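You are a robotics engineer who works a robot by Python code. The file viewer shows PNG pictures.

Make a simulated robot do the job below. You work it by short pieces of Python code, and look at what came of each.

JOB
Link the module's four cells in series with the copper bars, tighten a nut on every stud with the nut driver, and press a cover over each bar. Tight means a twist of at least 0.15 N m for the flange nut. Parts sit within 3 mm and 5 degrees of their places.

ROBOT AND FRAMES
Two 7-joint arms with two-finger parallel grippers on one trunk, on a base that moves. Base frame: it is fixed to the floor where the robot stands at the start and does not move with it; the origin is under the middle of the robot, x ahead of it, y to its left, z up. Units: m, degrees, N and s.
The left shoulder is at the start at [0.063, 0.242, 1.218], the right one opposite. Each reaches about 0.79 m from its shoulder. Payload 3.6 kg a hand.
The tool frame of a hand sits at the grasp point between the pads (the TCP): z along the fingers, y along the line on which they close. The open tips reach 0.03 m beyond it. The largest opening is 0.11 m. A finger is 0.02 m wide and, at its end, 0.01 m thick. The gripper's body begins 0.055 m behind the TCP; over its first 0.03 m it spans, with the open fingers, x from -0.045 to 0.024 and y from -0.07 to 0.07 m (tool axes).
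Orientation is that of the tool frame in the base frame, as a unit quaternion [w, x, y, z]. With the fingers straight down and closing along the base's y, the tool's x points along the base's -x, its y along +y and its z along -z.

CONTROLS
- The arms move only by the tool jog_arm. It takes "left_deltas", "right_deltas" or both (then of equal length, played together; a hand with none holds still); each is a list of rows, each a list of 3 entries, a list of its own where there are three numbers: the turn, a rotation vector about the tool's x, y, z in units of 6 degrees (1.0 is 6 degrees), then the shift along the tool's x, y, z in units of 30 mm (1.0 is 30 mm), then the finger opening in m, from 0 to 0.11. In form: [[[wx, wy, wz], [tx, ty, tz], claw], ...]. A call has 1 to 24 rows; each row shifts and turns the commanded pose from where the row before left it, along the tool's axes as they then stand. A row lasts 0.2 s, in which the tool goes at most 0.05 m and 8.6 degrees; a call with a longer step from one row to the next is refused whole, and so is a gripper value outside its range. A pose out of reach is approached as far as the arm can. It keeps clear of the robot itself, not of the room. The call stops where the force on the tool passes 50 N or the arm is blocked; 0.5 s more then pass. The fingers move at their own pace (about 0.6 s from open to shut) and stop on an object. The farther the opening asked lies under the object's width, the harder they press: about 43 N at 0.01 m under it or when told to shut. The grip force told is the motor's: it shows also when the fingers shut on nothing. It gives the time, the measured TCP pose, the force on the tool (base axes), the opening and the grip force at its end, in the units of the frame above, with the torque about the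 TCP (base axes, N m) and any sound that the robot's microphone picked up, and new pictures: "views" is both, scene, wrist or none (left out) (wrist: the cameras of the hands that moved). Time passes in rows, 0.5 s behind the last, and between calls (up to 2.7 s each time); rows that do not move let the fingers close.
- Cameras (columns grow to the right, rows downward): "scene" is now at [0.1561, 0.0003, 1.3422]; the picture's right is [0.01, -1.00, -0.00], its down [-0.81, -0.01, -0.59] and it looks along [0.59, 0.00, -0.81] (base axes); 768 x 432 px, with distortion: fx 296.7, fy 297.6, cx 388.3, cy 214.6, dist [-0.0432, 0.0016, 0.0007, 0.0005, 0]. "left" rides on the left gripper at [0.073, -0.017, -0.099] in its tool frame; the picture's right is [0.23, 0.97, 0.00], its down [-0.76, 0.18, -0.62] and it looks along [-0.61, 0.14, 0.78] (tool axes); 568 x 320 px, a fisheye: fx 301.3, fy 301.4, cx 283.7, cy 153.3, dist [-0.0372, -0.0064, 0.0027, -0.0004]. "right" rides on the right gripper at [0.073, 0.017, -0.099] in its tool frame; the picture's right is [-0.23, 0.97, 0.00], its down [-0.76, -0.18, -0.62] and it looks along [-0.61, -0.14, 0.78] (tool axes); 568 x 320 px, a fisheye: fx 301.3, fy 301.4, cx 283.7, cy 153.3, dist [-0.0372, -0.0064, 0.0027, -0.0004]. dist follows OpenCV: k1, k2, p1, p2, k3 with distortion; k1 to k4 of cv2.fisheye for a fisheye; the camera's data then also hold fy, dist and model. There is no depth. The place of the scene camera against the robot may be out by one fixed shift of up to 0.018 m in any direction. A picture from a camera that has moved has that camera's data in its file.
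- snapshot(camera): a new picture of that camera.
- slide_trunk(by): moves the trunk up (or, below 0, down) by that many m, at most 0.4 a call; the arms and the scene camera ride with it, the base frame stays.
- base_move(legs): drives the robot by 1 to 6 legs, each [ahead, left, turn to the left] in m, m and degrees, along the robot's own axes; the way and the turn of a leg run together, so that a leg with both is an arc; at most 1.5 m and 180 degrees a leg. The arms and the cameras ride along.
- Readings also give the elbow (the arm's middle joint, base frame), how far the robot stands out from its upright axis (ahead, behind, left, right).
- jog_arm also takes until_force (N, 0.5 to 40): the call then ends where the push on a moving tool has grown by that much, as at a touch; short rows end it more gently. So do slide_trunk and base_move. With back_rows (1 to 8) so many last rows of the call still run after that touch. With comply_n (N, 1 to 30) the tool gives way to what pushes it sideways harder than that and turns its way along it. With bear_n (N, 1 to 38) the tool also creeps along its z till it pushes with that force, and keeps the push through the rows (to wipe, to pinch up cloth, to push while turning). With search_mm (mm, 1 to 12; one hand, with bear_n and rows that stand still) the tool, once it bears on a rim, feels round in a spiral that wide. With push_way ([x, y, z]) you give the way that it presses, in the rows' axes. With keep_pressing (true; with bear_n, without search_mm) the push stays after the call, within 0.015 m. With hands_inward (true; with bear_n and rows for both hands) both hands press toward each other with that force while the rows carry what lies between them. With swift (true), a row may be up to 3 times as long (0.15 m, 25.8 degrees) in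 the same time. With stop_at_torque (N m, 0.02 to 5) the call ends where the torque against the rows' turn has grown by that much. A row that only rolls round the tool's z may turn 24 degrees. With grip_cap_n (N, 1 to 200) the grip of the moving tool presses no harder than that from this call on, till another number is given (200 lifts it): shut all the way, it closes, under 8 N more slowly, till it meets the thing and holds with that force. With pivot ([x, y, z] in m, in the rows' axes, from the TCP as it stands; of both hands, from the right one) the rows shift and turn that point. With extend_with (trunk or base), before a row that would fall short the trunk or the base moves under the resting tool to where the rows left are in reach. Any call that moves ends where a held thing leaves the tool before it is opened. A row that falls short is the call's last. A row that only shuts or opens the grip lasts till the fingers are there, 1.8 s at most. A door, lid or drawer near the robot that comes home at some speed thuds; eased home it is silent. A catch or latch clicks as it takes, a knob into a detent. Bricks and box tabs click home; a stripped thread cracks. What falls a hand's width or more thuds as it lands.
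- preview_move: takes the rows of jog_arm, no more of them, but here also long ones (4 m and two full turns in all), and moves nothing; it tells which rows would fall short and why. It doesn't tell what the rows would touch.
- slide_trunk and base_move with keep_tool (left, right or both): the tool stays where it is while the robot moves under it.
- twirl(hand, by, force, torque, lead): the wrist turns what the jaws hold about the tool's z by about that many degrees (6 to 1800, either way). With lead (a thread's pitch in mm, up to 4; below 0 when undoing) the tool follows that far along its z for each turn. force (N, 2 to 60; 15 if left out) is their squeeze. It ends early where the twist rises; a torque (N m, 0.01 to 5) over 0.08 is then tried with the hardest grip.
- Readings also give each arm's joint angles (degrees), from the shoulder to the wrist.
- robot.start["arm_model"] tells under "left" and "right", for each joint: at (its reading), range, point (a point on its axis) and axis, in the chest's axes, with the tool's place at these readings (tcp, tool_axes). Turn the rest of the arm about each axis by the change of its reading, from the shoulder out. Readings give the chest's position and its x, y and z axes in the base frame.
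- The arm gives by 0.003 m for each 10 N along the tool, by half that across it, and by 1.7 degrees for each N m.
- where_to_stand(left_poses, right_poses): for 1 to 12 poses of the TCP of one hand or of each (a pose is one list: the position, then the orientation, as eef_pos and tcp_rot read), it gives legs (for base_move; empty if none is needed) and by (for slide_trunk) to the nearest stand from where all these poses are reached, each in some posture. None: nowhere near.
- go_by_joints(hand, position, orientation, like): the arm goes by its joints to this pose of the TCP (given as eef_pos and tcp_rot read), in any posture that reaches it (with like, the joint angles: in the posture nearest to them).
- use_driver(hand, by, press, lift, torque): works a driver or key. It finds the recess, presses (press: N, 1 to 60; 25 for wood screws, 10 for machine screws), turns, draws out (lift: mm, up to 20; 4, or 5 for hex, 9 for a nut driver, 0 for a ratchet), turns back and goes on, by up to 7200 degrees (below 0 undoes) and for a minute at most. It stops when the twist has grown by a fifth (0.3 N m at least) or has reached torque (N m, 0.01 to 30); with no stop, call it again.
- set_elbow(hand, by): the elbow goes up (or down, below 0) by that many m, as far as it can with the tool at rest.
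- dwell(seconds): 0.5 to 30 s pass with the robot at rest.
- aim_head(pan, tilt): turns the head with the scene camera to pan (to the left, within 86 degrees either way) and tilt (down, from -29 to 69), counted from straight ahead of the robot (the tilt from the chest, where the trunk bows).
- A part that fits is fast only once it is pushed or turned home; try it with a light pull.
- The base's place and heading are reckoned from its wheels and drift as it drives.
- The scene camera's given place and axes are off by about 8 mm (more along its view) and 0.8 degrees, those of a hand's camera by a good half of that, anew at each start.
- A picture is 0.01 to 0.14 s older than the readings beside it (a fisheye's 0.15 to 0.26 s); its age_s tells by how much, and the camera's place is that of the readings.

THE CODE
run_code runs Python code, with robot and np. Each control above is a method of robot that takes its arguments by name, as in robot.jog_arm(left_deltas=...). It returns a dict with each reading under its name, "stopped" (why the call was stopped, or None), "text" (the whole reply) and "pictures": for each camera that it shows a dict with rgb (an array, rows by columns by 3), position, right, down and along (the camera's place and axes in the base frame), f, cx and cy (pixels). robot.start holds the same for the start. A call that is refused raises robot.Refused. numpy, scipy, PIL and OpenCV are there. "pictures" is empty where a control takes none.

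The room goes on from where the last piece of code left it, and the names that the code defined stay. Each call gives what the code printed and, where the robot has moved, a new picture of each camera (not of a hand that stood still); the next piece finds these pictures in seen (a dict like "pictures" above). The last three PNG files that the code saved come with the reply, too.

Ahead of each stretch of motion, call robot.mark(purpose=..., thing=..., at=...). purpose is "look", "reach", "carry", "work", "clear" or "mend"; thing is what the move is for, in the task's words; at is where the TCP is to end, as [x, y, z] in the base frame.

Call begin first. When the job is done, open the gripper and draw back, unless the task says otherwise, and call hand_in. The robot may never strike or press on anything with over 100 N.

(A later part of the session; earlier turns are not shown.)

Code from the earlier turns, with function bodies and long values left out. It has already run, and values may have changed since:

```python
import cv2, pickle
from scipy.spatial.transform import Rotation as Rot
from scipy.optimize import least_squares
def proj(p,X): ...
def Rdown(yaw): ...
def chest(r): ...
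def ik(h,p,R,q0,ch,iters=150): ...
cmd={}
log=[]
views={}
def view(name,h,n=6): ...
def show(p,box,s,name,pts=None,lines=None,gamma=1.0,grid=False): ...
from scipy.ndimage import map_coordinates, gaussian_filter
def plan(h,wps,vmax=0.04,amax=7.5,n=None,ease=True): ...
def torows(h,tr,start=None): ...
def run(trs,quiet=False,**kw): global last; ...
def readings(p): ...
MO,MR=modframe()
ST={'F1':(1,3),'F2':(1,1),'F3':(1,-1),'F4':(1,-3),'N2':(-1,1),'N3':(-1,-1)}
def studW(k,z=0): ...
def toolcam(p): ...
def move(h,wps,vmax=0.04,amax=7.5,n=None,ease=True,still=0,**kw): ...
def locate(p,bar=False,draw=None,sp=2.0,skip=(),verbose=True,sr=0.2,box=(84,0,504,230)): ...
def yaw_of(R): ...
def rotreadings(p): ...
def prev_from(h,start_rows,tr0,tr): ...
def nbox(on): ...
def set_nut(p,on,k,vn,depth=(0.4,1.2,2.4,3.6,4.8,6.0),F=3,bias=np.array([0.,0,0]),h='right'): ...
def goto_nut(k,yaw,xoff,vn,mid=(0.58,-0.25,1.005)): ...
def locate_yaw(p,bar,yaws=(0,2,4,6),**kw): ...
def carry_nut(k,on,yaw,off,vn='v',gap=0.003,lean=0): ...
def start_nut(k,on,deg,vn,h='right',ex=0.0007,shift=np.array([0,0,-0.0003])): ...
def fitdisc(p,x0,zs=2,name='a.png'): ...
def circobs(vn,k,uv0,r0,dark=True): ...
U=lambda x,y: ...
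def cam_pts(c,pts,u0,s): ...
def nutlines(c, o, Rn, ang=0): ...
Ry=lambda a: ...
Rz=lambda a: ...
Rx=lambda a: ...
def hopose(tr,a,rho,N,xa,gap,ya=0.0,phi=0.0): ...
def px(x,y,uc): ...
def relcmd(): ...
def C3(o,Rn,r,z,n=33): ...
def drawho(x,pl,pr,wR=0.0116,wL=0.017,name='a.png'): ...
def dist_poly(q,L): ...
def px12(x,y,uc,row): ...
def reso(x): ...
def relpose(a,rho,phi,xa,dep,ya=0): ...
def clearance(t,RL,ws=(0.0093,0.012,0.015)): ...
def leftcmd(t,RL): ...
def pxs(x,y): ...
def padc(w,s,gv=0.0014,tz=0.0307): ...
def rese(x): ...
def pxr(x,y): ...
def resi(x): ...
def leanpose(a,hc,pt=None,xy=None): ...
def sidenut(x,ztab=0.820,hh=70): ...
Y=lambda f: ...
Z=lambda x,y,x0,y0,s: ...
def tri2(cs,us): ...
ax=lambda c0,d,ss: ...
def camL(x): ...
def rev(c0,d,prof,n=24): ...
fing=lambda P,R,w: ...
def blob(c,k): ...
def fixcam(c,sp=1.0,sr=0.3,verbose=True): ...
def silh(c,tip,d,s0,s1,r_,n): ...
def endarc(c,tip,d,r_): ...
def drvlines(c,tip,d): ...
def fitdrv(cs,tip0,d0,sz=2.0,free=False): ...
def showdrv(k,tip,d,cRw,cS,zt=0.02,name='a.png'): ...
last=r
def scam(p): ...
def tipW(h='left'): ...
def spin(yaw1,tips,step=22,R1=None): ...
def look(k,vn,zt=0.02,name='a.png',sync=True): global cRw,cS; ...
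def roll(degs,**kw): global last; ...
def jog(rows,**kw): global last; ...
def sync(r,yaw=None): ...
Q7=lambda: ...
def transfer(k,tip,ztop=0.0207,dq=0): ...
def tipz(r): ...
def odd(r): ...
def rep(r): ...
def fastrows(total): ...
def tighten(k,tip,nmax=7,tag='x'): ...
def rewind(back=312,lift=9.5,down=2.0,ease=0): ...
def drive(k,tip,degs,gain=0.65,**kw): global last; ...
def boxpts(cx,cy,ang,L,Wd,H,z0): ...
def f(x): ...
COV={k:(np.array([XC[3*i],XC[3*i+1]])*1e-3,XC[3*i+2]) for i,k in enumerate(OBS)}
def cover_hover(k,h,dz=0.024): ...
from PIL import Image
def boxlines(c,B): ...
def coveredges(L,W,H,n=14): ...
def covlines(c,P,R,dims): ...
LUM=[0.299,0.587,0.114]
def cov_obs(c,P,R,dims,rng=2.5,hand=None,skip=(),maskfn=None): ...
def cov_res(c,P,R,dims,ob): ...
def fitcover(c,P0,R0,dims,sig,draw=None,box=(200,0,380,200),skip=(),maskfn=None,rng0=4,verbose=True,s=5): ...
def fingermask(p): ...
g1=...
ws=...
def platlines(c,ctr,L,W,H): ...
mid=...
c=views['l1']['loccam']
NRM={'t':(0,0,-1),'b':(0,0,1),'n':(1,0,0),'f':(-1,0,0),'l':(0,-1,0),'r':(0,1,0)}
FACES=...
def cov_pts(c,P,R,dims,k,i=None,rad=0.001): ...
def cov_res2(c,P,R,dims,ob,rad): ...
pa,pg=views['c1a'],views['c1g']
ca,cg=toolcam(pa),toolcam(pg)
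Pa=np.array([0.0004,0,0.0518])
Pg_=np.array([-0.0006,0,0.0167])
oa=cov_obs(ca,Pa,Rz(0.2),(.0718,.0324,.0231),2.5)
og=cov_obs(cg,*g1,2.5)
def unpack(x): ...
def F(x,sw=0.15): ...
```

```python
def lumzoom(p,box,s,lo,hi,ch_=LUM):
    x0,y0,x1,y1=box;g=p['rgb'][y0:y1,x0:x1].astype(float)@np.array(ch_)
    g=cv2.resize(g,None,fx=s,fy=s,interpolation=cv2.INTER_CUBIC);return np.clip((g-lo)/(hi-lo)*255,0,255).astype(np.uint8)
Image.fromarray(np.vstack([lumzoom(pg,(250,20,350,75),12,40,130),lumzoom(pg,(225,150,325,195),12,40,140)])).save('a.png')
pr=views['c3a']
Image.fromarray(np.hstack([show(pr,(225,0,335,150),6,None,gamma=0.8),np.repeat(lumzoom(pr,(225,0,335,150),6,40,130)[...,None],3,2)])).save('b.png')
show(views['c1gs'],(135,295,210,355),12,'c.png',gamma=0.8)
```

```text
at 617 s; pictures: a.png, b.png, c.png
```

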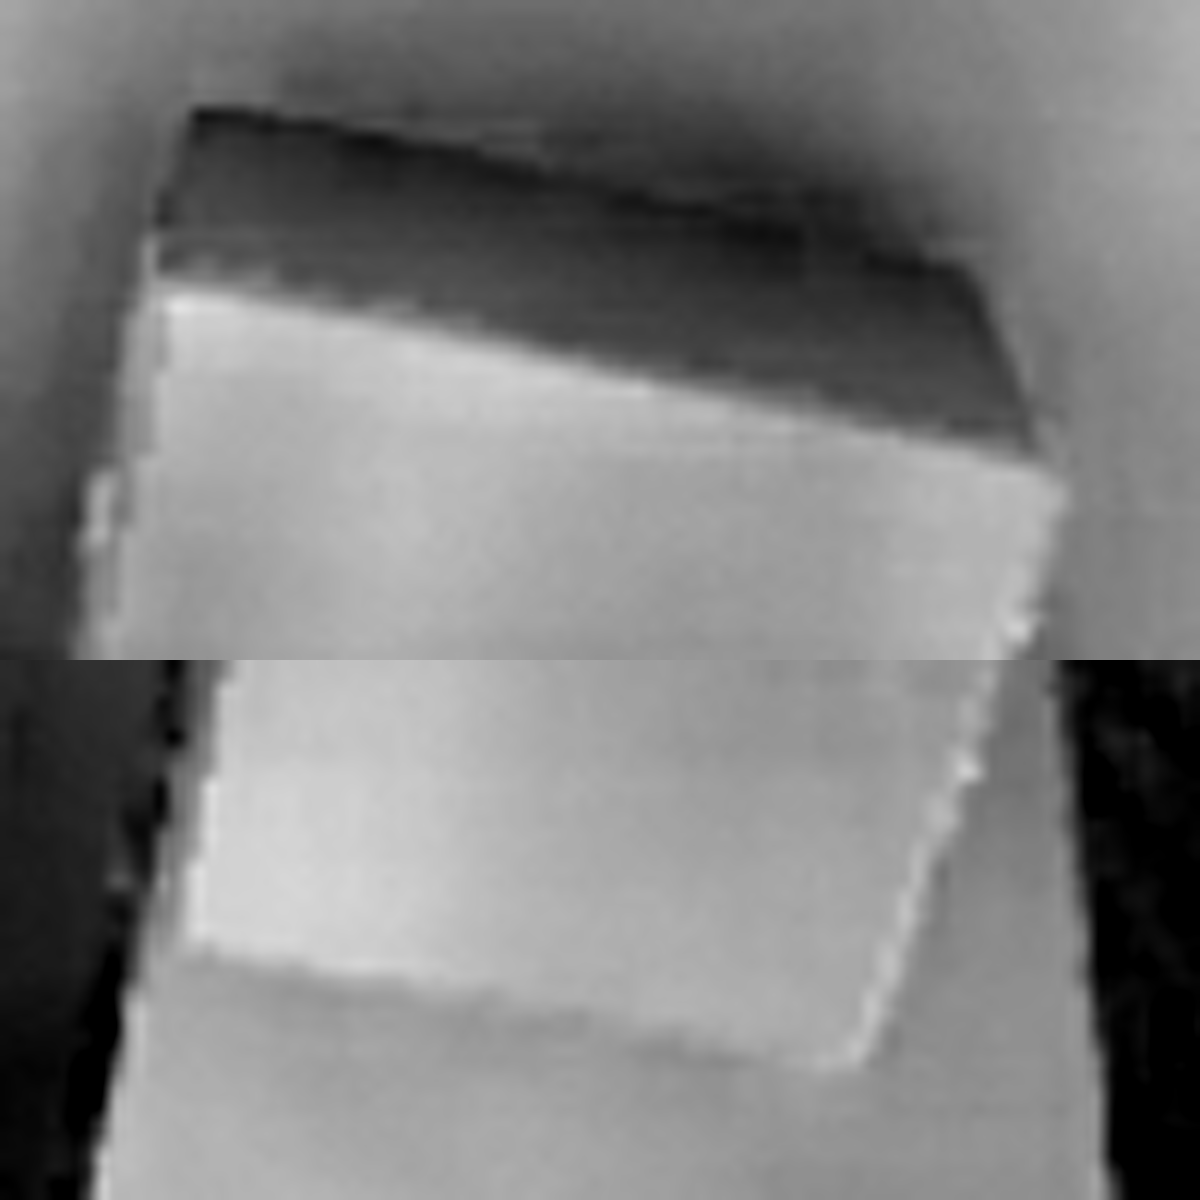

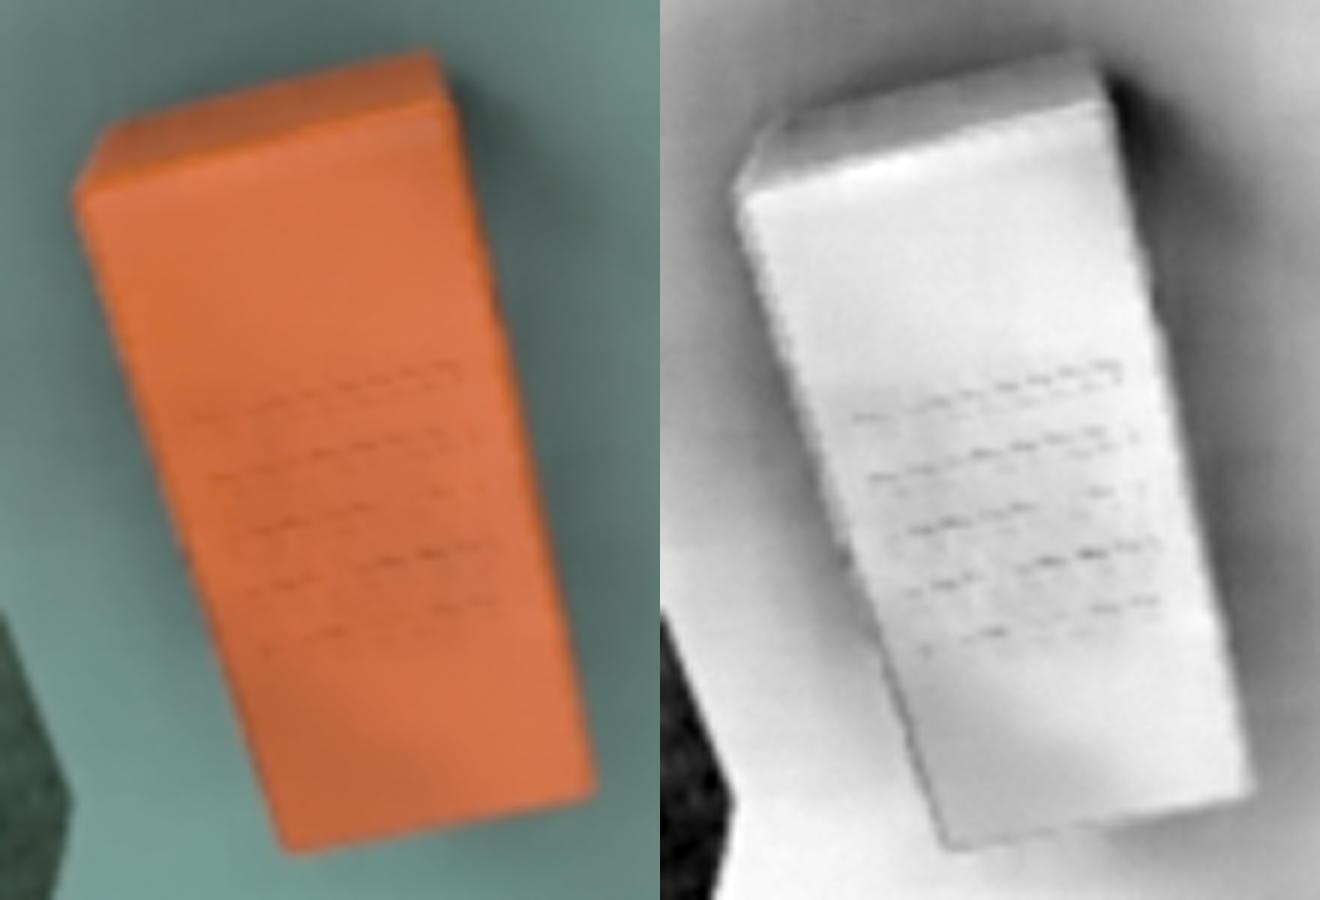

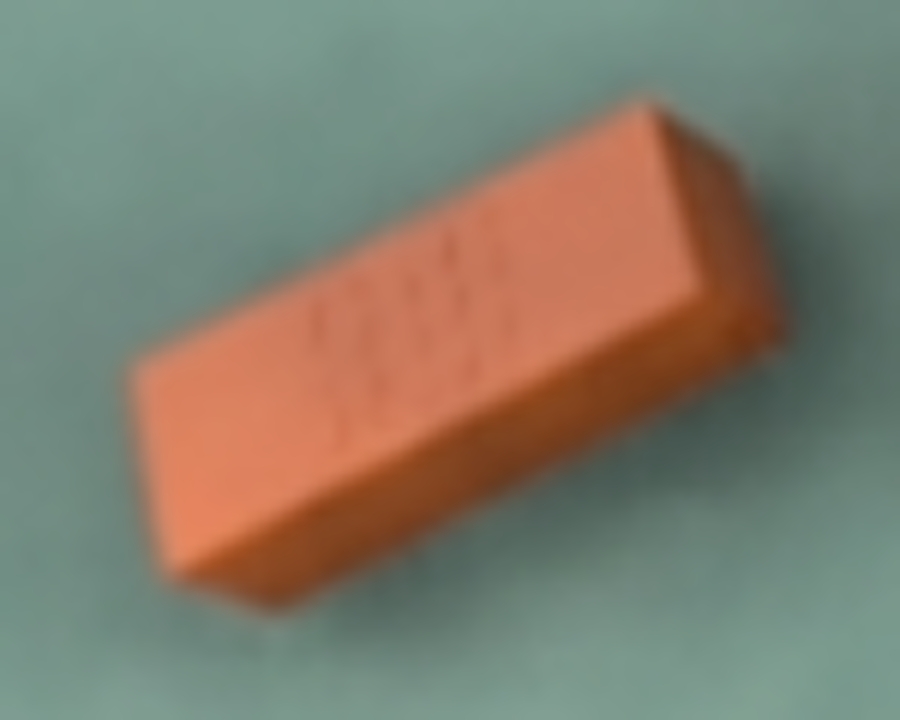

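```python
def nopad(uv,n,k,X): return (np.abs(X[:,0])<0.020) if k in('tl','tr','bl','br') else np.zeros(len(uv),bool)
oa=cov_obs(ca,Pa,Rz(0.2),(.0718,.0324,.0231),2.5,maskfn=nopad);og=cov_obs(cg,*g1,2.5,maskfn=nopad)
zt=readings(pg).mean(0)[2]
def F(x):
    A,G,d,rad=unpack(x)
    w=lambda k:0.6 if k in('tn','vl','vr') else 0.35
    R=[e/w(o[0]) for o,e in zip(oa,cov_res2(ca,*A,d,oa,rad))]+[e/w(o[0]) for o,e in zip(og,cov_res2(cg,*G,d,og,rad))]
    return np.concatenate(R+[[(x[3]-0.13)/.2,(x[4]+0.16)/.25,x[9]/.2,(x[10]+0.16)/.25,(x[2]-x[8]-35.15)/0.5,(x[12]-x[13]-40)/0.3,(x[15]-1)/0.2,(zt*1e3-x[8]-x[14]-821.3)/0.8,(x[14]-24)/1]])
so=least_squares(F,np.r_[Pa*1e3,0,0,0.2,Pg_*1e3,0,0,0,72,32.9,24,1],loss='soft_l1');x=so.x;sd=np.sqrt(np.diag(np.linalg.inv(so.jac.T@so.jac)))
print(x.round(2));print(sd.round(2))
A,G,d,rad=unpack(x)
print({o[0]:(round(float(np.median(e)),2),round(float(e.std()),2)) for o,e in zip(oa,cov_res2(ca,*A,d,oa,rad))})
print({o[0]:(round(float(np.median(e)),2),round(float(e.std()),2)) for o,e in zip(og,cov_res2(cg,*G,d,og,rad))})
# ribs: their middle gives the centre too
def rectify(c,P,R,xs,ys,z=0):
    Xg,Yg=np.meshgrid(xs,ys);U=proj(c,P+R.apply(np.c_[Xg.ravel(),Yg.ravel(),np.full(Xg.size,z)]))
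    return np.stack([map_coordinates(c['rgb'][:,:,j].astype(float),[U[:,1],U[:,0]],order=3).reshape(Xg.shape) for j in range(3)],-1)
xs=np.arange(-.042,.04201,.0001);ys=np.arange(-.02,.02001,.0001)
im=np.vstack([rectify(cg,*G,xs,ys),rectify(ca,*A,xs,ys)]);Image.fromarray(np.clip(im,0,255).astype(np.uint8)).save('a.png')
```

```text
[-0.09  0.08 52.42  0.12 -0.31  0.23 -1.01 -0.05 16.63  0.02 -0.51 -0.16 72.8  32.75 23.46  1.11]
[0.37 0.09 0.8  0.19 0.22 0.09 0.37 0.08 0.61 0.18 0.22 0.08 0.39 0.18 0.38 0.23]
{'tn': (-0.13, 0.11), 'tf': (-0.03, 0.08), 'tl': (-0.02, 0.09), 'tr': (0.05, 0.14), 'bn': (0.06, 0.09), 'vl': (0.22, 0.27), 'vr': (-0.43, 0.15)}
{'tn': (-0.14, 0.2), 'tf': (0.01, 0.13), 'tl': (-0.04, 0.18), 'tr': (0.12, 0.17), 'bn': (-0.03, 0.09), 'vl': (0.22, 0.11), 'vr': (-0.66, 0.08)}
at 617 s; pictures: a.png
```

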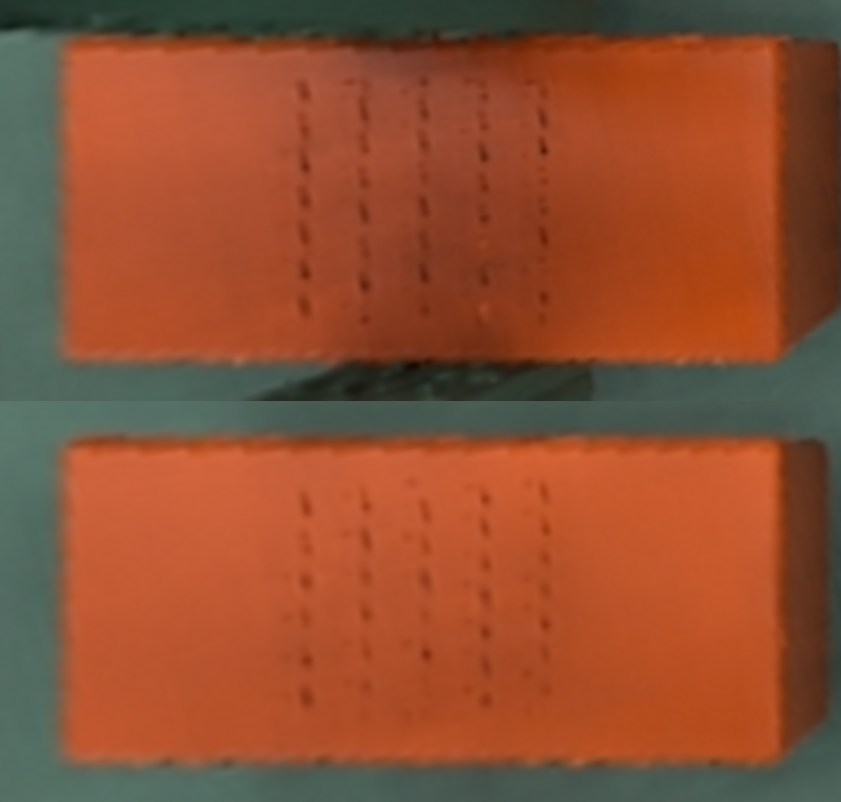

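```python
CD=np.array([.0728,.0328,.0235]);RAD=0.0011
def fitcov(c,P0,R0,sig,draw=None,box=(215,0,365,200),skip=(),maskfn=None,rng0=4,verbose=True,s=5,ob_out=None):
    sig=np.array(sig,float);x=np.zeros(6)
    g=lambda x:(P0+R0.apply(x[:3]*1e-3),R0*Rot.from_rotvec(np.radians(x[3:6])))
    w=lambda k:0.6 if k in('tn','vl','vr','fl','fr') else 0.35
    for it in range(4):
        ob=cov_obs(c,*g(x),CD-0.0004,rng0 if it==0 else 2.0,skip=skip,maskfn=maskfn)
        so=least_squares(lambda x:np.concatenate([e/w(o[0]) for o,e in zip(ob,cov_res2(c,*g(x),CD,ob,RAD))]+[x/sig]),x,loss='soft_l1');x=so.x
    sd=np.sqrt(np.diag(np.linalg.inv(so.jac.T@so.jac)))
    if verbose:
        print('cover x',x.round(2),'sd',sd.round(2));print({o[0]:(len(e),round(float(np.median(e)),2),round(float(e.std()),2)) for o,e in zip(ob,cov_res2(c,*g(x),CD,ob,RAD))})
    if draw: show(c,box,s,draw,np.vstack([o[2] for o in ob]),covlines(c,*g(x),CD))
    return g(x)
HG={'left':(np.array([-0.00095,-0.00005,0.01663]),Rot.from_rotvec(np.radians([0,-0.4,-0.16])))}
p=views['c3a'];ct=toolcam(p);Pm,Rm=readings(p).mean(0),Rot.concatenate(rotreadings(p)).mean()
print(readings(p),(Rm*cmd['right'][1].inv()).as_rotvec(degrees=True))
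Pc=np.r_[COV['R'][0],0.845];Rc=Rdown(90+COV['R'][1])
P0,R0=Rm.inv().apply(Pc-Pm),Rm.inv()*Rc
print(P0*1e3)
f3=fitcov(ct,P0,R0,[5,5,1.5,.2,.3,5],'a.png',box=(215,0,345,160),s=6,rng0=7)
print(f3[0]*1e3,f3[1].as_rotvec(degrees=True),Pm+Rm.apply(f3[0]))
```

```text
[[ 0.6608 -0.5967  0.8986]
 [ 0.6585 -0.5947  0.899 ]
 [ 0.6598 -0.5967  0.8998]] [ 0.1292  0.3474 -0.3776]
[-1.2895 -2.686  54.1123]
cover x [ 0.36  0.28  1.01  0.01 -0.51  0.06] sd [0.07 0.03 0.16 0.19 0.22 0.08]
{'tn': (14, -0.28, 0.18), 'tf': (14, -0.03, 0.07), 'tl': (28, -0.03, 0.12), 'tr': (28, -0.0, 0.1), 'bn': (14, 0.04, 0.07), 'vl': (6, 0.51, 0.19), 'vr': (6, -0.21, 0.08)}
[-0.9248 -2.4116 55.1205] [ 0.3724 -0.5808 -0.3144] [ 0.6619 -0.5964  0.844 ]
at 617 s; pictures: a.png
```

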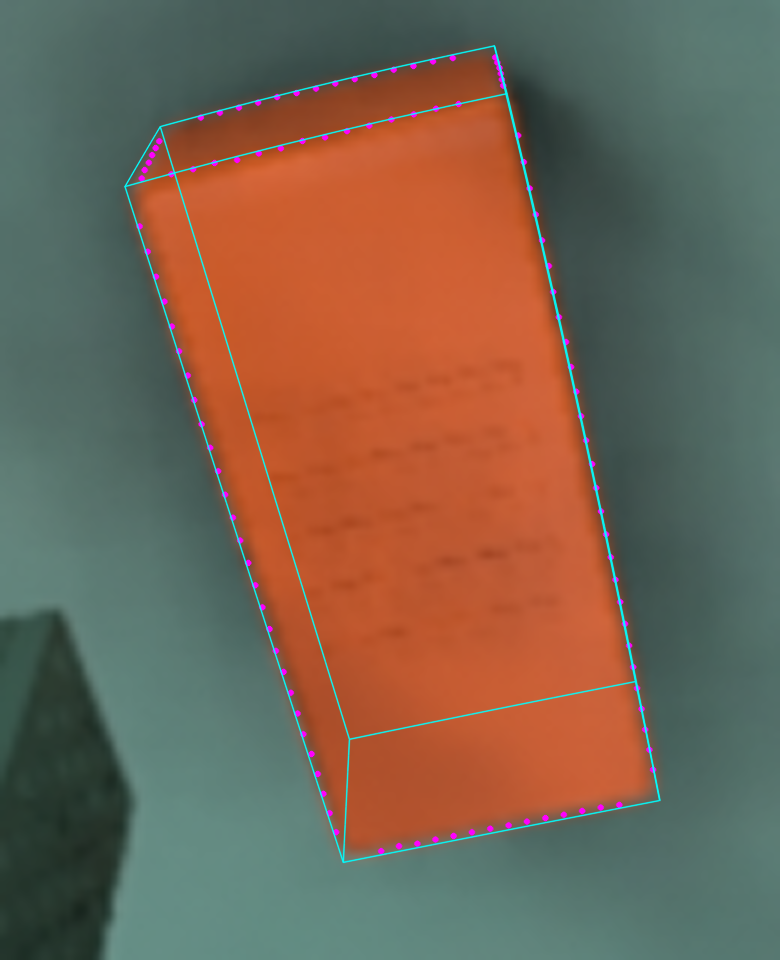

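```python
TGT={'F12':(studW('F1')+studW('F2'))/2,'F34':(studW('F3')+studW('F4'))/2,'N23':(studW('N2')+studW('N3'))/2}
print(TGT)
def covpose(h,k,hb):
    """true TCP pose that puts the held cover's rim hb above the module's top, over pair k"""
    Pc=TGT[k]+MR.apply([0,0,hb+CD[2]]);Rc=MR*Rdown(90)
    R=Rc*HG[h][1].inv();return Pc-R.apply(HG[h][0]),R
Pt,Rt=covpose('left','F12',0.023);print(Pt,yaw_of(Rt),(Rt*Rdown(90.54).inv()).as_rotvec(degrees=True))
PR=cmd['right'][0]+Rm.apply(f3[0]-[-0.0006,0,0.0167]);RR=cmd['right'][1]*Rz(f3[1].as_rotvec(degrees=True)[2]);print(PR)
P,R=cmd['left']
tl=plan('left',[(P+[0,0.001,0.035],R),(np.array([0.590,0.085,0.985]),Rdown(93)),(np.array([0.625,-0.005,1.022]),Rdown(91.5)),(Pt+[-0.002,0.010,0.014],Rt),(Pt,Rt)],vmax=0.035)
print(len(tl))
q=last['left_joint angles'];ch=chest(last)
for t in tl:
    o=ik('left',t[0],t[1],q,ch);q=o[0];print(t[0],round(yaw_of(t[1])),q.round(),o[2].round(3))
print(robot.preview_move(left_deltas=torows('left',tl))['text'])
```

```text
{'F12': array([ 0.6422, -0.0775,  0.9348]), 'F34': array([ 0.643 , -0.1615,  0.9348]), 'N23': array([ 0.5366, -0.1204,  0.9348])}
[ 0.6422 -0.0783  0.9979] 90.37692241509559 [-0.4    -0.0038 -0.1631]
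[ 0.664  -0.5977  0.8606]
11
[0.5659 0.13   0.8842] 94 [ 102.   50. -127.  123. -126.   72.  -29.] [0.48  0.364 1.22 ]
[0.5672 0.1278 0.9161] 94 [ 107.   51. -126.  126. -123.   75.  -32.] [0.475 0.368 1.238]
[0.5746 0.1145 0.948 ] 94 [ 111.   50. -123.  126. -118.   79.  -33.] [0.479 0.361 1.255]
[0.5851 0.0949 0.9752] 93 [ 114.   46. -120.  125. -114.   81.  -34.] [0.49  0.347 1.27 ]
[0.5951 0.0738 0.9936] 93 [ 115.   42. -118.  122. -111.   83.  -35.] [0.502 0.33  1.28 ]
[0.6069 0.046  1.0092] 92 [ 115.   37. -115.  118. -108.   85.  -35.] [0.517 0.306 1.288]
[0.6187 0.0145 1.0198] 92 [ 115.   31. -113.  113. -105.   86.  -35.] [0.532 0.278 1.293]
[ 0.6283 -0.0171  1.0216] 91 [ 114.   25. -111.  108. -104.   86.  -35.] [0.545 0.248 1.292]
[ 0.6365 -0.0511  1.0171] 91 [ 112.   19. -110.  103. -104.   86.  -35.] [0.557 0.216 1.287]
[ 0.641  -0.0721  1.0087] 90 [ 111.   15. -110.   99. -104.   86.  -35.] [0.563 0.196 1.28 ]
[ 0.6422 -0.0783  0.9979] 90 [ 109.   14. -110.   98. -104.   85.  -34.] [0.566 0.189 1.273]
every row is in reach
at 617 s; pictures: scene
```

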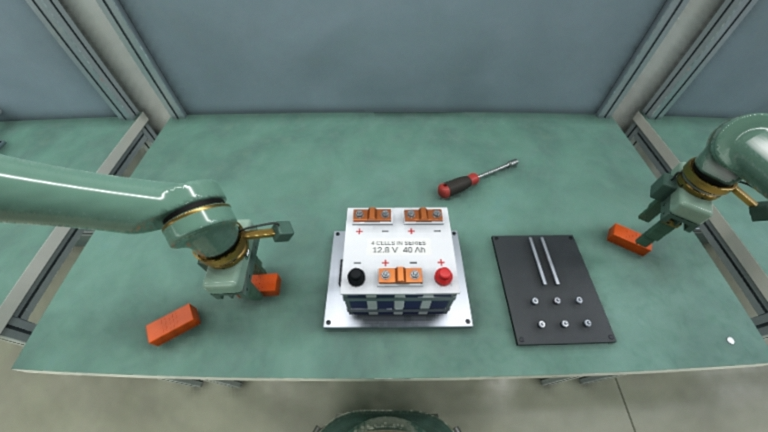

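```python
Pt2=Pt+[0.0003,-0.0005,0.0015]
tl=plan('left',[(P+[0,0.001,0.035],R),(np.array([0.590,0.085,0.985]),Rdown(93)),(np.array([0.625,-0.005,1.022]),Rdown(91.5)),(Pt2+[-0.002,0.010,0.014],Rt),(Pt2,Rt)],vmax=0.032)
trr=plan('right',[(PR,RR,0.048)],n=5)+[(PR,RR,0.042),(PR,RR,0.036),(PR,RR,0.031),(PR,RR,0.025),(PR,RR,0.025)]
robot.mark(purpose='carry',thing='cover',at=[float(x) for x in Pt2])
r=run({'left':tl+[tl[-1]]*2,'right':trr})
print(odd(r))
pl=view('c1h','left');pr=view('c3g','right');ps=view('c1hs','scene',3)
CB=(-.039,.037,-.018,.018,.015,.0415)
L=locate(pl,CB,'a.png',box=(150,0,500,220))
print(L[0],(L[1]*cmd['left'][1].inv()).as_rotvec(degrees=True),readings(pl))
h1=fitcov(toolcam(pl),*HG['left'],[2,1,1,.3,1,1],'b.png')
```

```text
t 619.8 stopped None
left [ 0.6424 -0.0779  0.9976] | meas-cmd [-0.1  0.9 -1.8] mm [-0.   0.2 -0.2] deg F [-0.3, 0.5, -0.1] M [0.01, 0.02, 0.02] w 0.0323 gf 25.8 q [110.0, 14.4, -110.2, 98.3, -103.7, 84.7, -34.4]
right [ 0.6611 -0.5978  0.8618] | meas-cmd [-2.9 -0.1  1.2] mm [ 0.2  0.4 -0. ] deg F [0.0, 0.0, 1.8] M [0.05, -0.01, -0.01] w 0.0324 gf 28.5 q [40.7, 60.4, -37.0, 78.8, 99.0, -104.0, -18.9]
   left_mean force : [0.14, -0.03, -0.68]
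   right_mean force : [-0.34, 0.59, 1.12]
   left joints allow a turn about the tool's z of : [140.0, -230.0]
   right joints allow a turn about the tool's z of : [190.0, -150.0]
[]
loc [-0.22  0.29  0.42 -0.   -0.01  0.31] sd [0.22 0.24 0.38 0.15 0.18 0.09] marks 3 label 8 rms 0.08 edges 0 
[ 0.6423 -0.0785  0.9999] [-0.0029 -0.0052  0.3116] [[ 0.6424 -0.0779  0.9976]
 [ 0.6427 -0.0776  0.9968]
 [ 0.6419 -0.076   0.9978]]
cover x [-0.07  0.13  0.53  0.18 -0.99  0.09] sd [0.06 0.03 0.13 0.28 0.16 0.07]
{'tn': (14, -0.09, 0.15), 'tf': (14, 0.02, 0.1), 'tl': (28, 0.06, 0.24), 'tr': (28, 0.0, 0.15), 'bn': (14, -0.04, 0.11), 'vl': (6, 0.14, 0.16), 'vr': (6, -0.4, 0.18)}
at 620 s; pictures: scene, right, left, a.png, b.png
```

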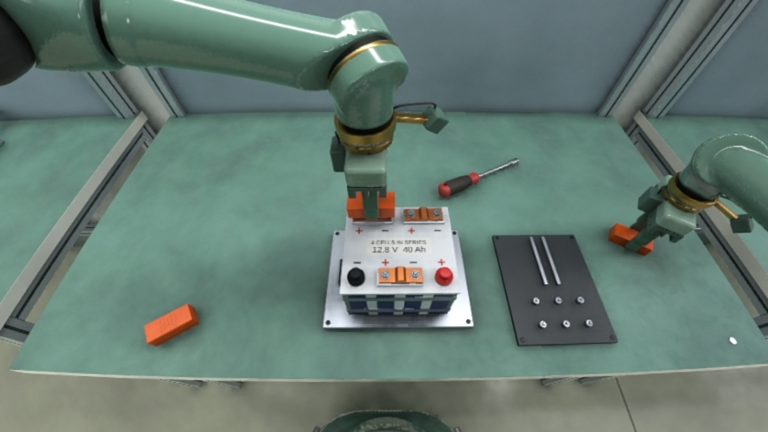

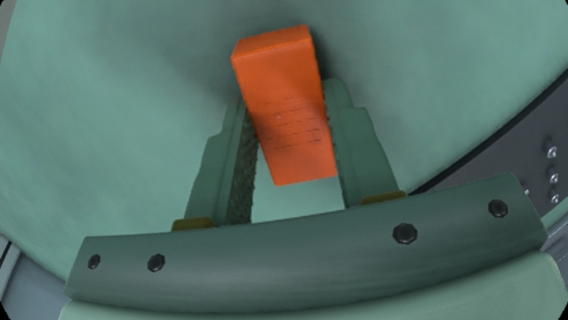

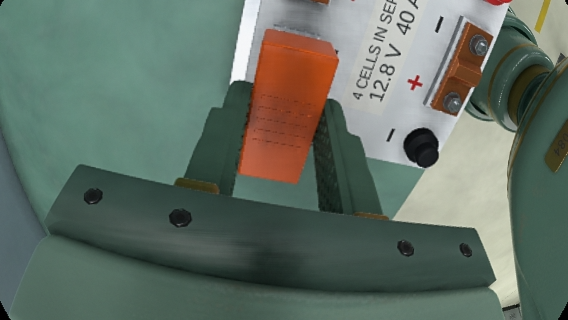

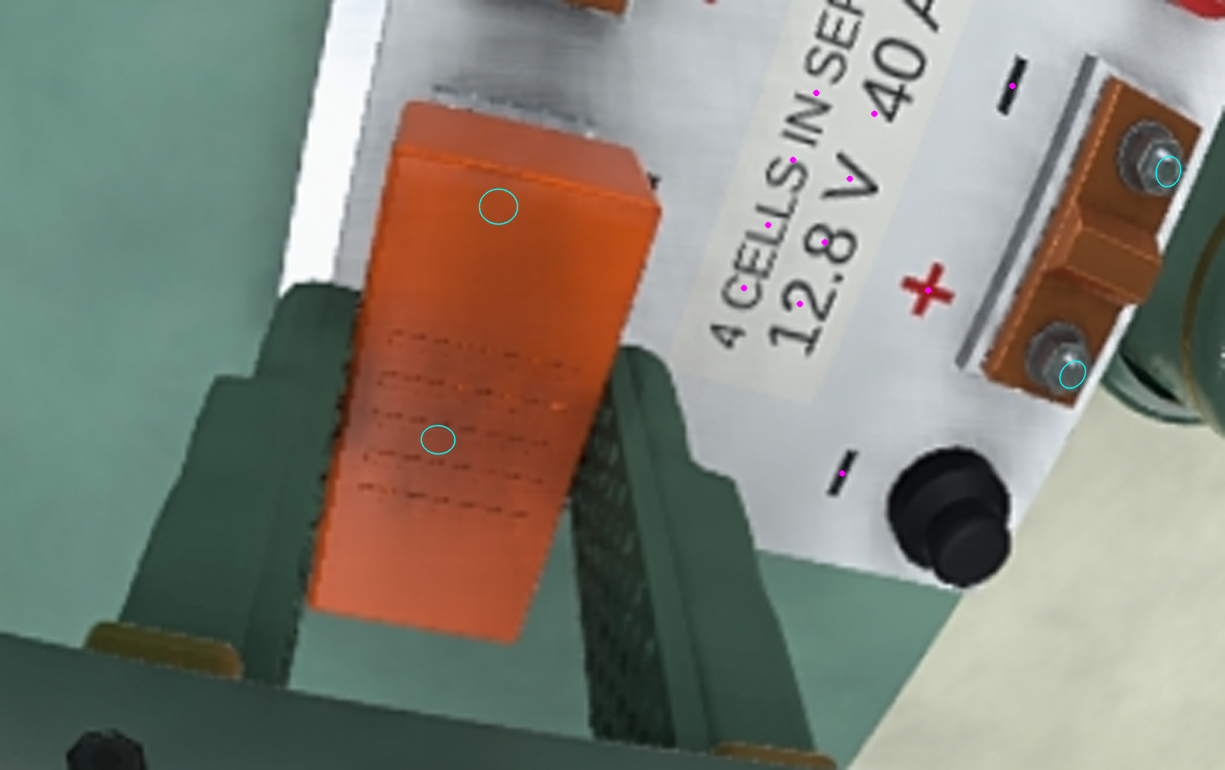

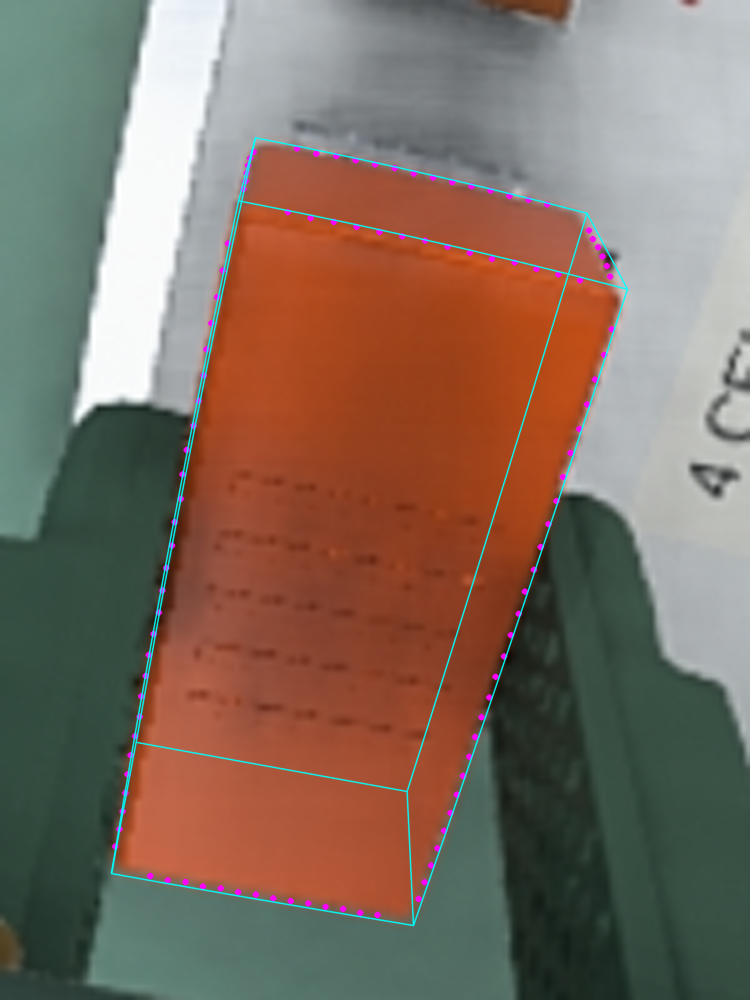

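```python
h0=fitcov(toolcam(views['c1g']),*HG['left'],[2,1,1,.3,1,1])
def coverr(h,p,k,hg=None):
    hg=hg or HG[h];P,R=p['loc'];Rc=R*hg[1];Pb=P+R.apply(hg[0])+Rc.apply([0,0,CD[2]])
    e=MR.inv().apply(Pb-TGT[k])*1e3;a=(Rc*(MR*Rdown(90)).inv()).as_rotvec(degrees=True)
    print('rim centre off (mm)',e.round(2),'angles',a.round(2));return e,a
coverr('left',pl,'F12');coverr('left',pl,'F12',h1)
def platl(c,k,L,W,z):
    B=TGT[k]+MR.apply([[sx*W/2,sy*L/2,z] for sx,sy in ((1,1),(1,-1),(-1,-1),(-1,1),(1,1))]);return [proj(c,np.linspace(B[i],B[i+1],8)) for i in range(4)]
c=pl['loccam']
ls=sum([platl(c,k,.068,.028,0)+platl(c,k,.068,.028,0.004) for k in TGT],[])
a=show(c,(410,5,510,125),8,None,lines=ls);b=show(c,(410,5,510,125),8,None)
Image.fromarray(np.hstack([a,b])).save('a.png')
a=show(c,(255,0,345,50),12,None,lines=ls);b=show(c,(255,0,345,50),12,None)
Image.fromarray(np.vstack([a,b])).save('b.png')
c=scam(ps);c=fixcam(c)
ls=sum([platl(c,k,.068,.028,0) for k in TGT],[])+covlines(c,pl['loc'][0]+pl['loc'][1].apply(HG['left'][0]),pl['loc'][1]*HG['left'][1],CD)
a=show(c,(335,180,455,235),10,None,lines=ls);b=show(c,(335,180,455,235),10,None)
Image.fromarray(np.vstack([a,b])).save('c.png')
```

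```text
cover x [-0.11  0.07  0.17  0.11 -0.26 -0.04] sd [0.06 0.04 0.13 0.26 0.16 0.08]
{'tn': (14, -0.07, 0.19), 'tf': (14, 0.02, 0.12), 'tl': (28, 0.02, 0.37), 'tr': (28, -0.0, 0.18), 'bn': (14, -0.03, 0.08), 'vl': (6, 0.23, 0.11), 'vr': (6, -0.68, 0.1)}
rim centre off (mm) [ 0.07 -0.21 24.92] angles [-0.   -0.01  0.31]
rim centre off (mm) [ 0.02  0.26 24.4 ] angles [ 0.99 -0.18  0.23]
fix [-0.23  0.04  0.35 -0.14  0.01  0.05] 6 0.07
at 620 s; pictures: a.png, b.png, c.png
```

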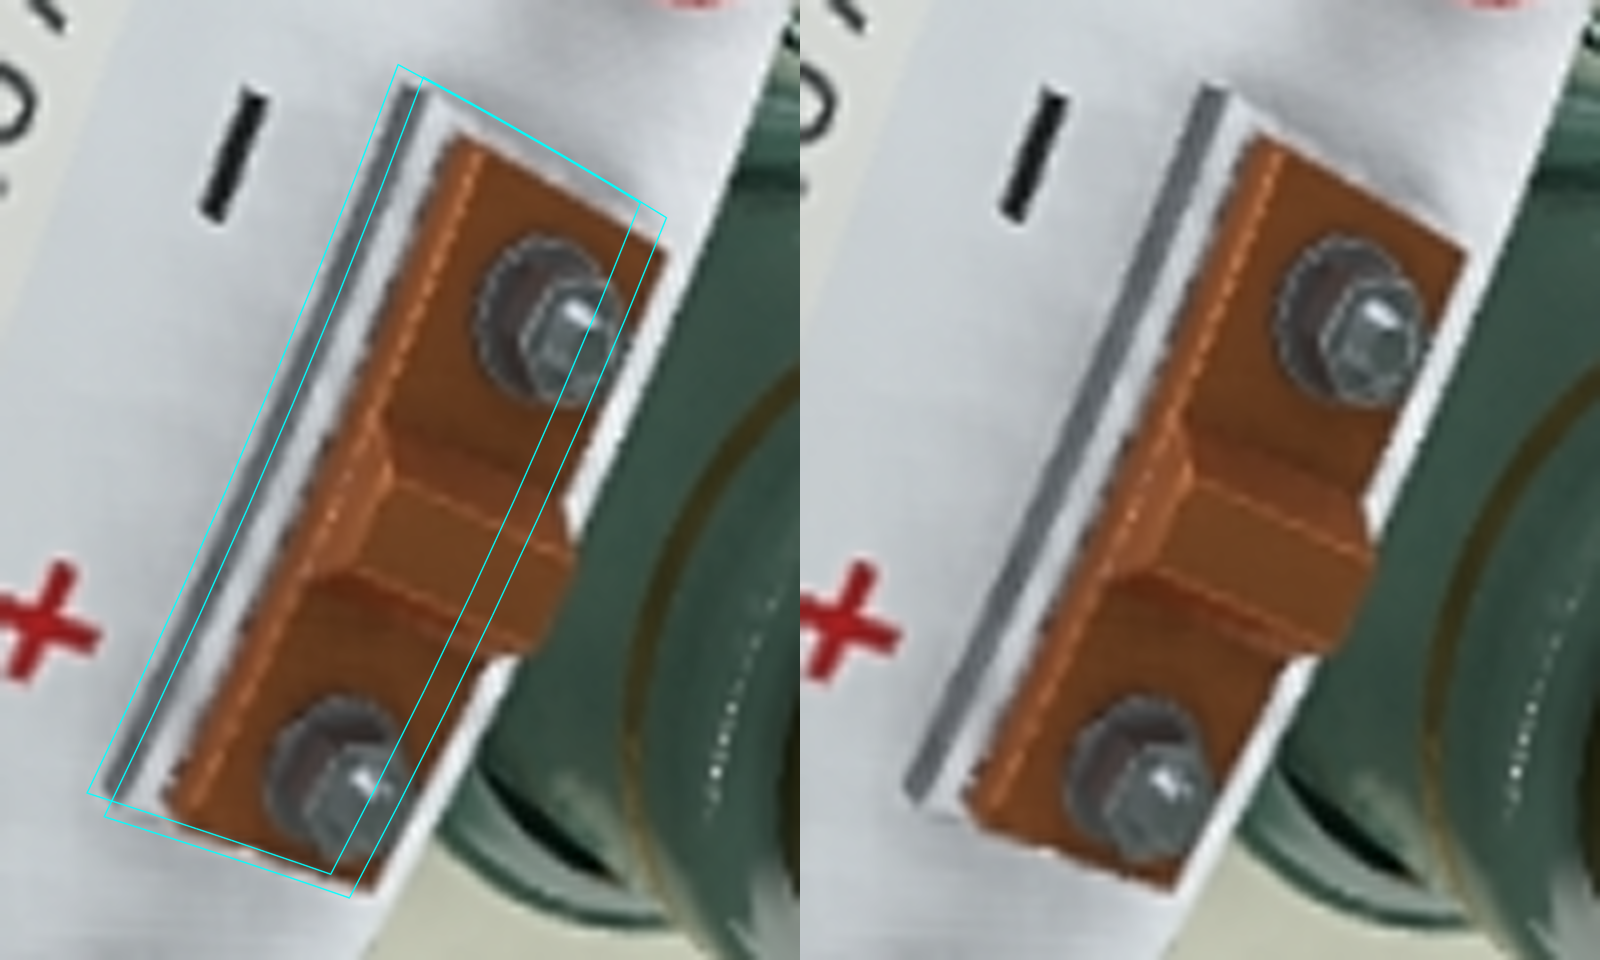

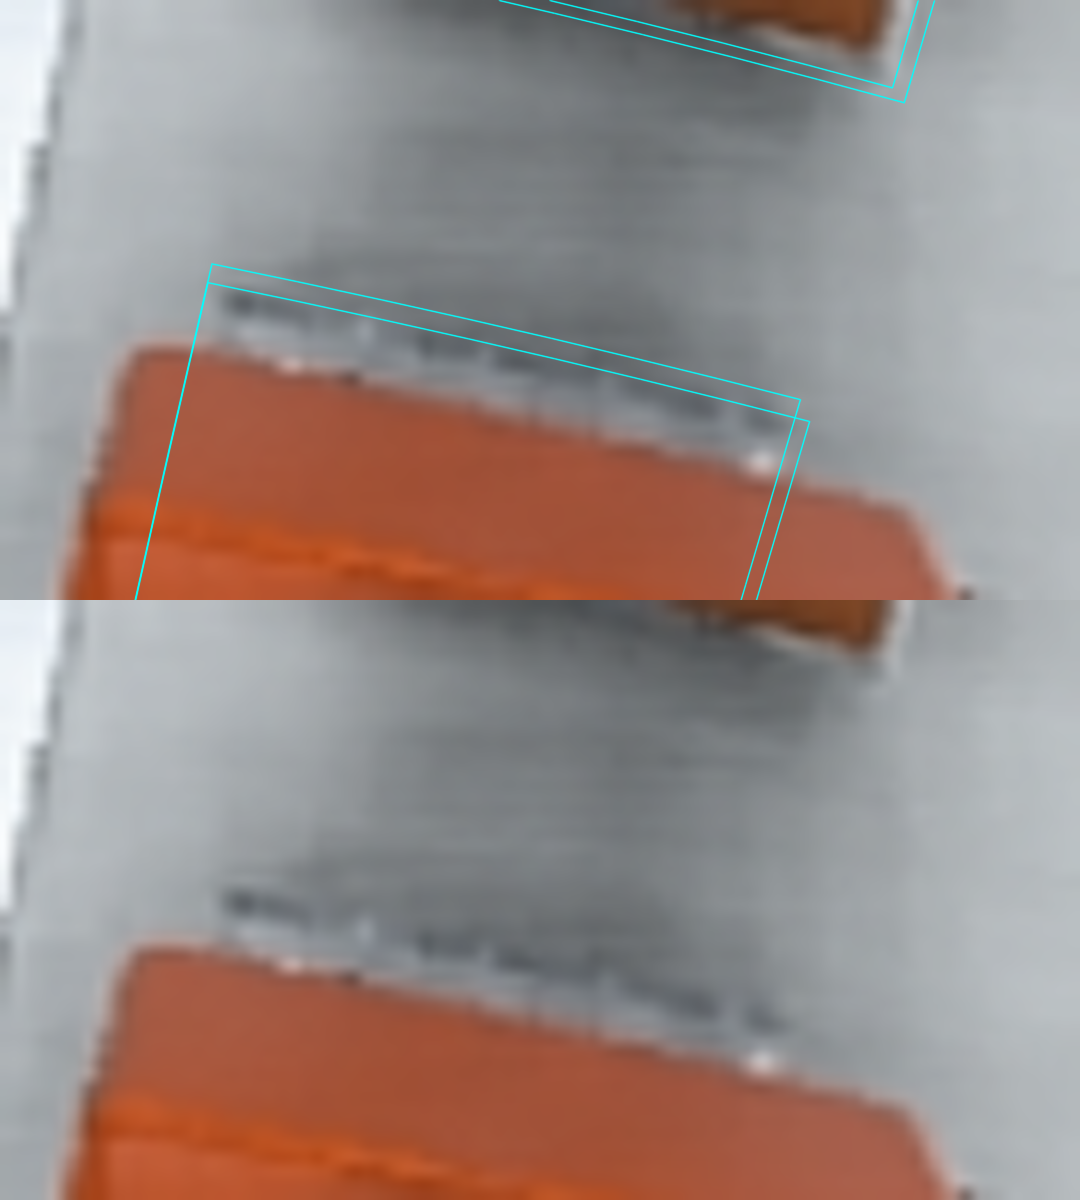

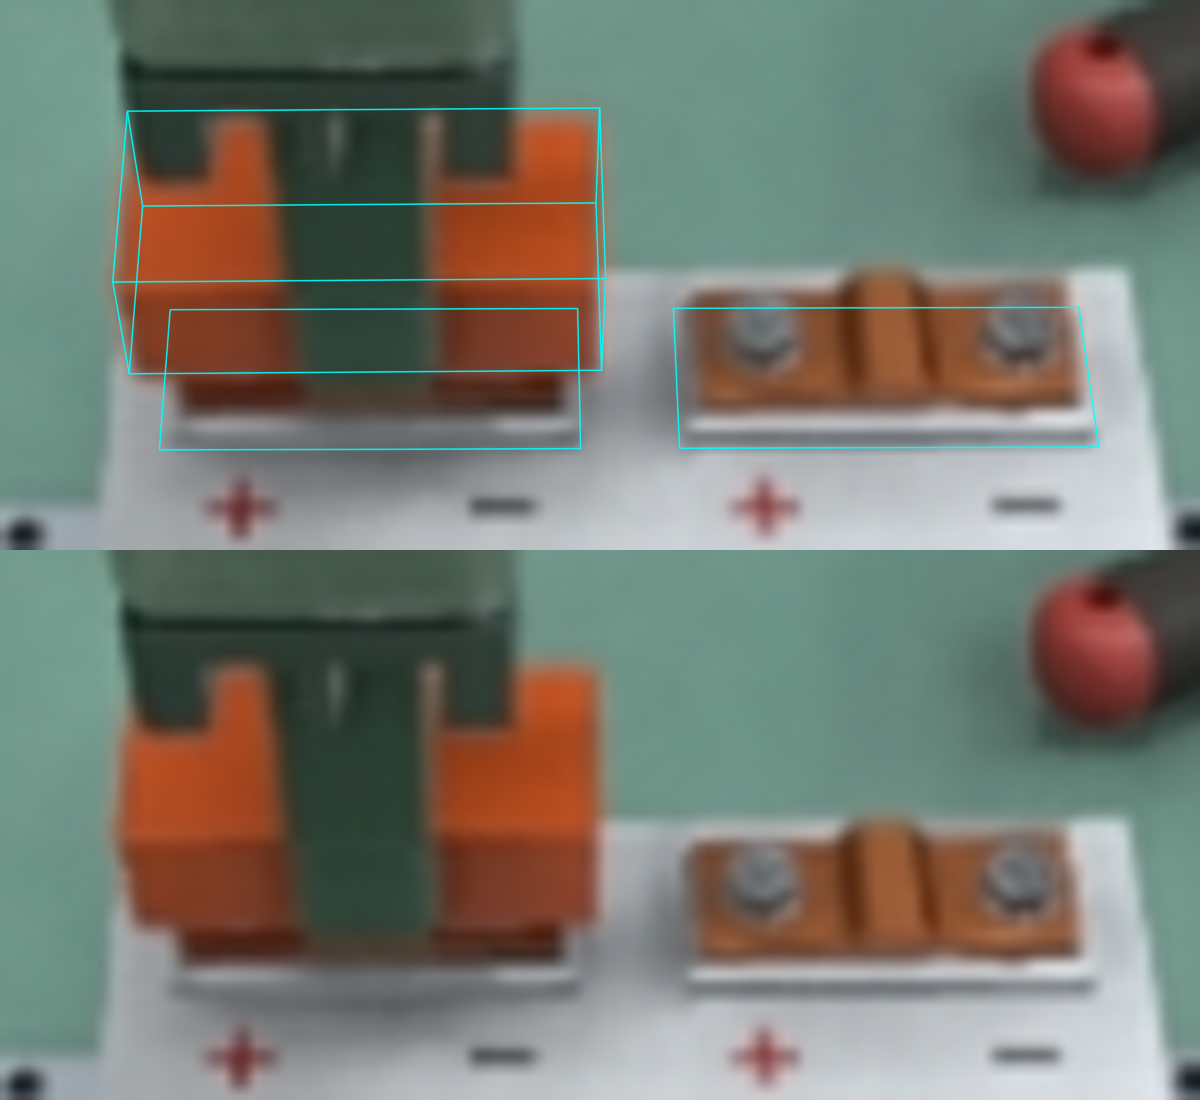

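```python
P,R=cmd['left']
Pn=P+[-0.00005,0,-0.0182];Rn=Rz(-0.27)*Rx(-0.3)*R
robot.mark(purpose='carry',thing='cover',at=[float(x) for x in Pn])
r=move('left',[(Pn,Rn)],n=5,still=2,until_force=4)
pl=view('c1i','left');ps=view('c1is','scene',3)
L=locate(pl,CB,'a.png',box=(150,0,500,220))
h1=fitcov(toolcam(pl),*HG['left'],[2,1,1,.3,1,1])
coverr('left',pl,'F12');coverr('left',pl,'F12',h1)
def scenecheck(ps,pl,h,k,name,box=(335,180,455,235),hg=None):
    hg=hg or HG[h];c=fixcam(scam(ps))
    ls=sum([platl(c,k,.066,.026,0) for k in TGT],[])+covlines(c,pl['loc'][0]+pl['loc'][1].apply(hg[0]),pl['loc'][1]*hg[1],CD)
    a=show(c,box,10,None,lines=ls);b=show(c,box,10,None);Image.fromarray(np.vstack([a,b])).save(name)
scenecheck(ps,pl,'left','F12','c.png')
```

```text
t 621.4 stopped None
left [ 0.6426 -0.0774  0.9802] | meas-cmd [ 0.2  1.4 -1. ] mm [-0.2  0.2  0.1] deg F [0.2, -0.2, 0.4] M [-0.01, 0.0, -0.01] w 0.0323 gf 25.6 q [107.9, 14.4, -111.0, 98.1, -105.0, 82.7, -33.2]
   left_mean force : [-0.22, -0.29, -0.41]
   right_mean force : [-0.2, -0.6, 1.79]
   left joints allow a turn about the tool's z of : [140.0, -230.0]
loc [-0.39  0.53  0.02 -0.11  0.08  0.16] sd [0.18 0.2  0.35 0.17 0.18 0.09] marks 3 label 9 rms 0.08 edges 0 
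cover x [-0.11  0.1   0.44  0.22 -0.78  0.1 ] sd [0.06 0.03 0.13 0.29 0.16 0.08]
{'tn': (13, -0.11, 0.08), 'tf': (14, 0.03, 0.09), 'tl': (28, 0.09, 0.27), 'tr': (28, -0.02, 0.21), 'bn': (14, -0.04, 0.11), 'vl': (6, 0.17, 0.08), 'vr': (6, -0.63, 0.22)}
rim centre off (mm) [-0.2  -0.25  6.31] angles [-0.41  0.08 -0.11]
rim centre off (mm) [-0.21  0.17  5.87] angles [ 0.37 -0.14 -0.21]
fix [-0.35 -0.01  3.43 -0.08  0.18  0.04] 5 0.06
at 621 s; pictures: scene, left, a.png, c.png
```

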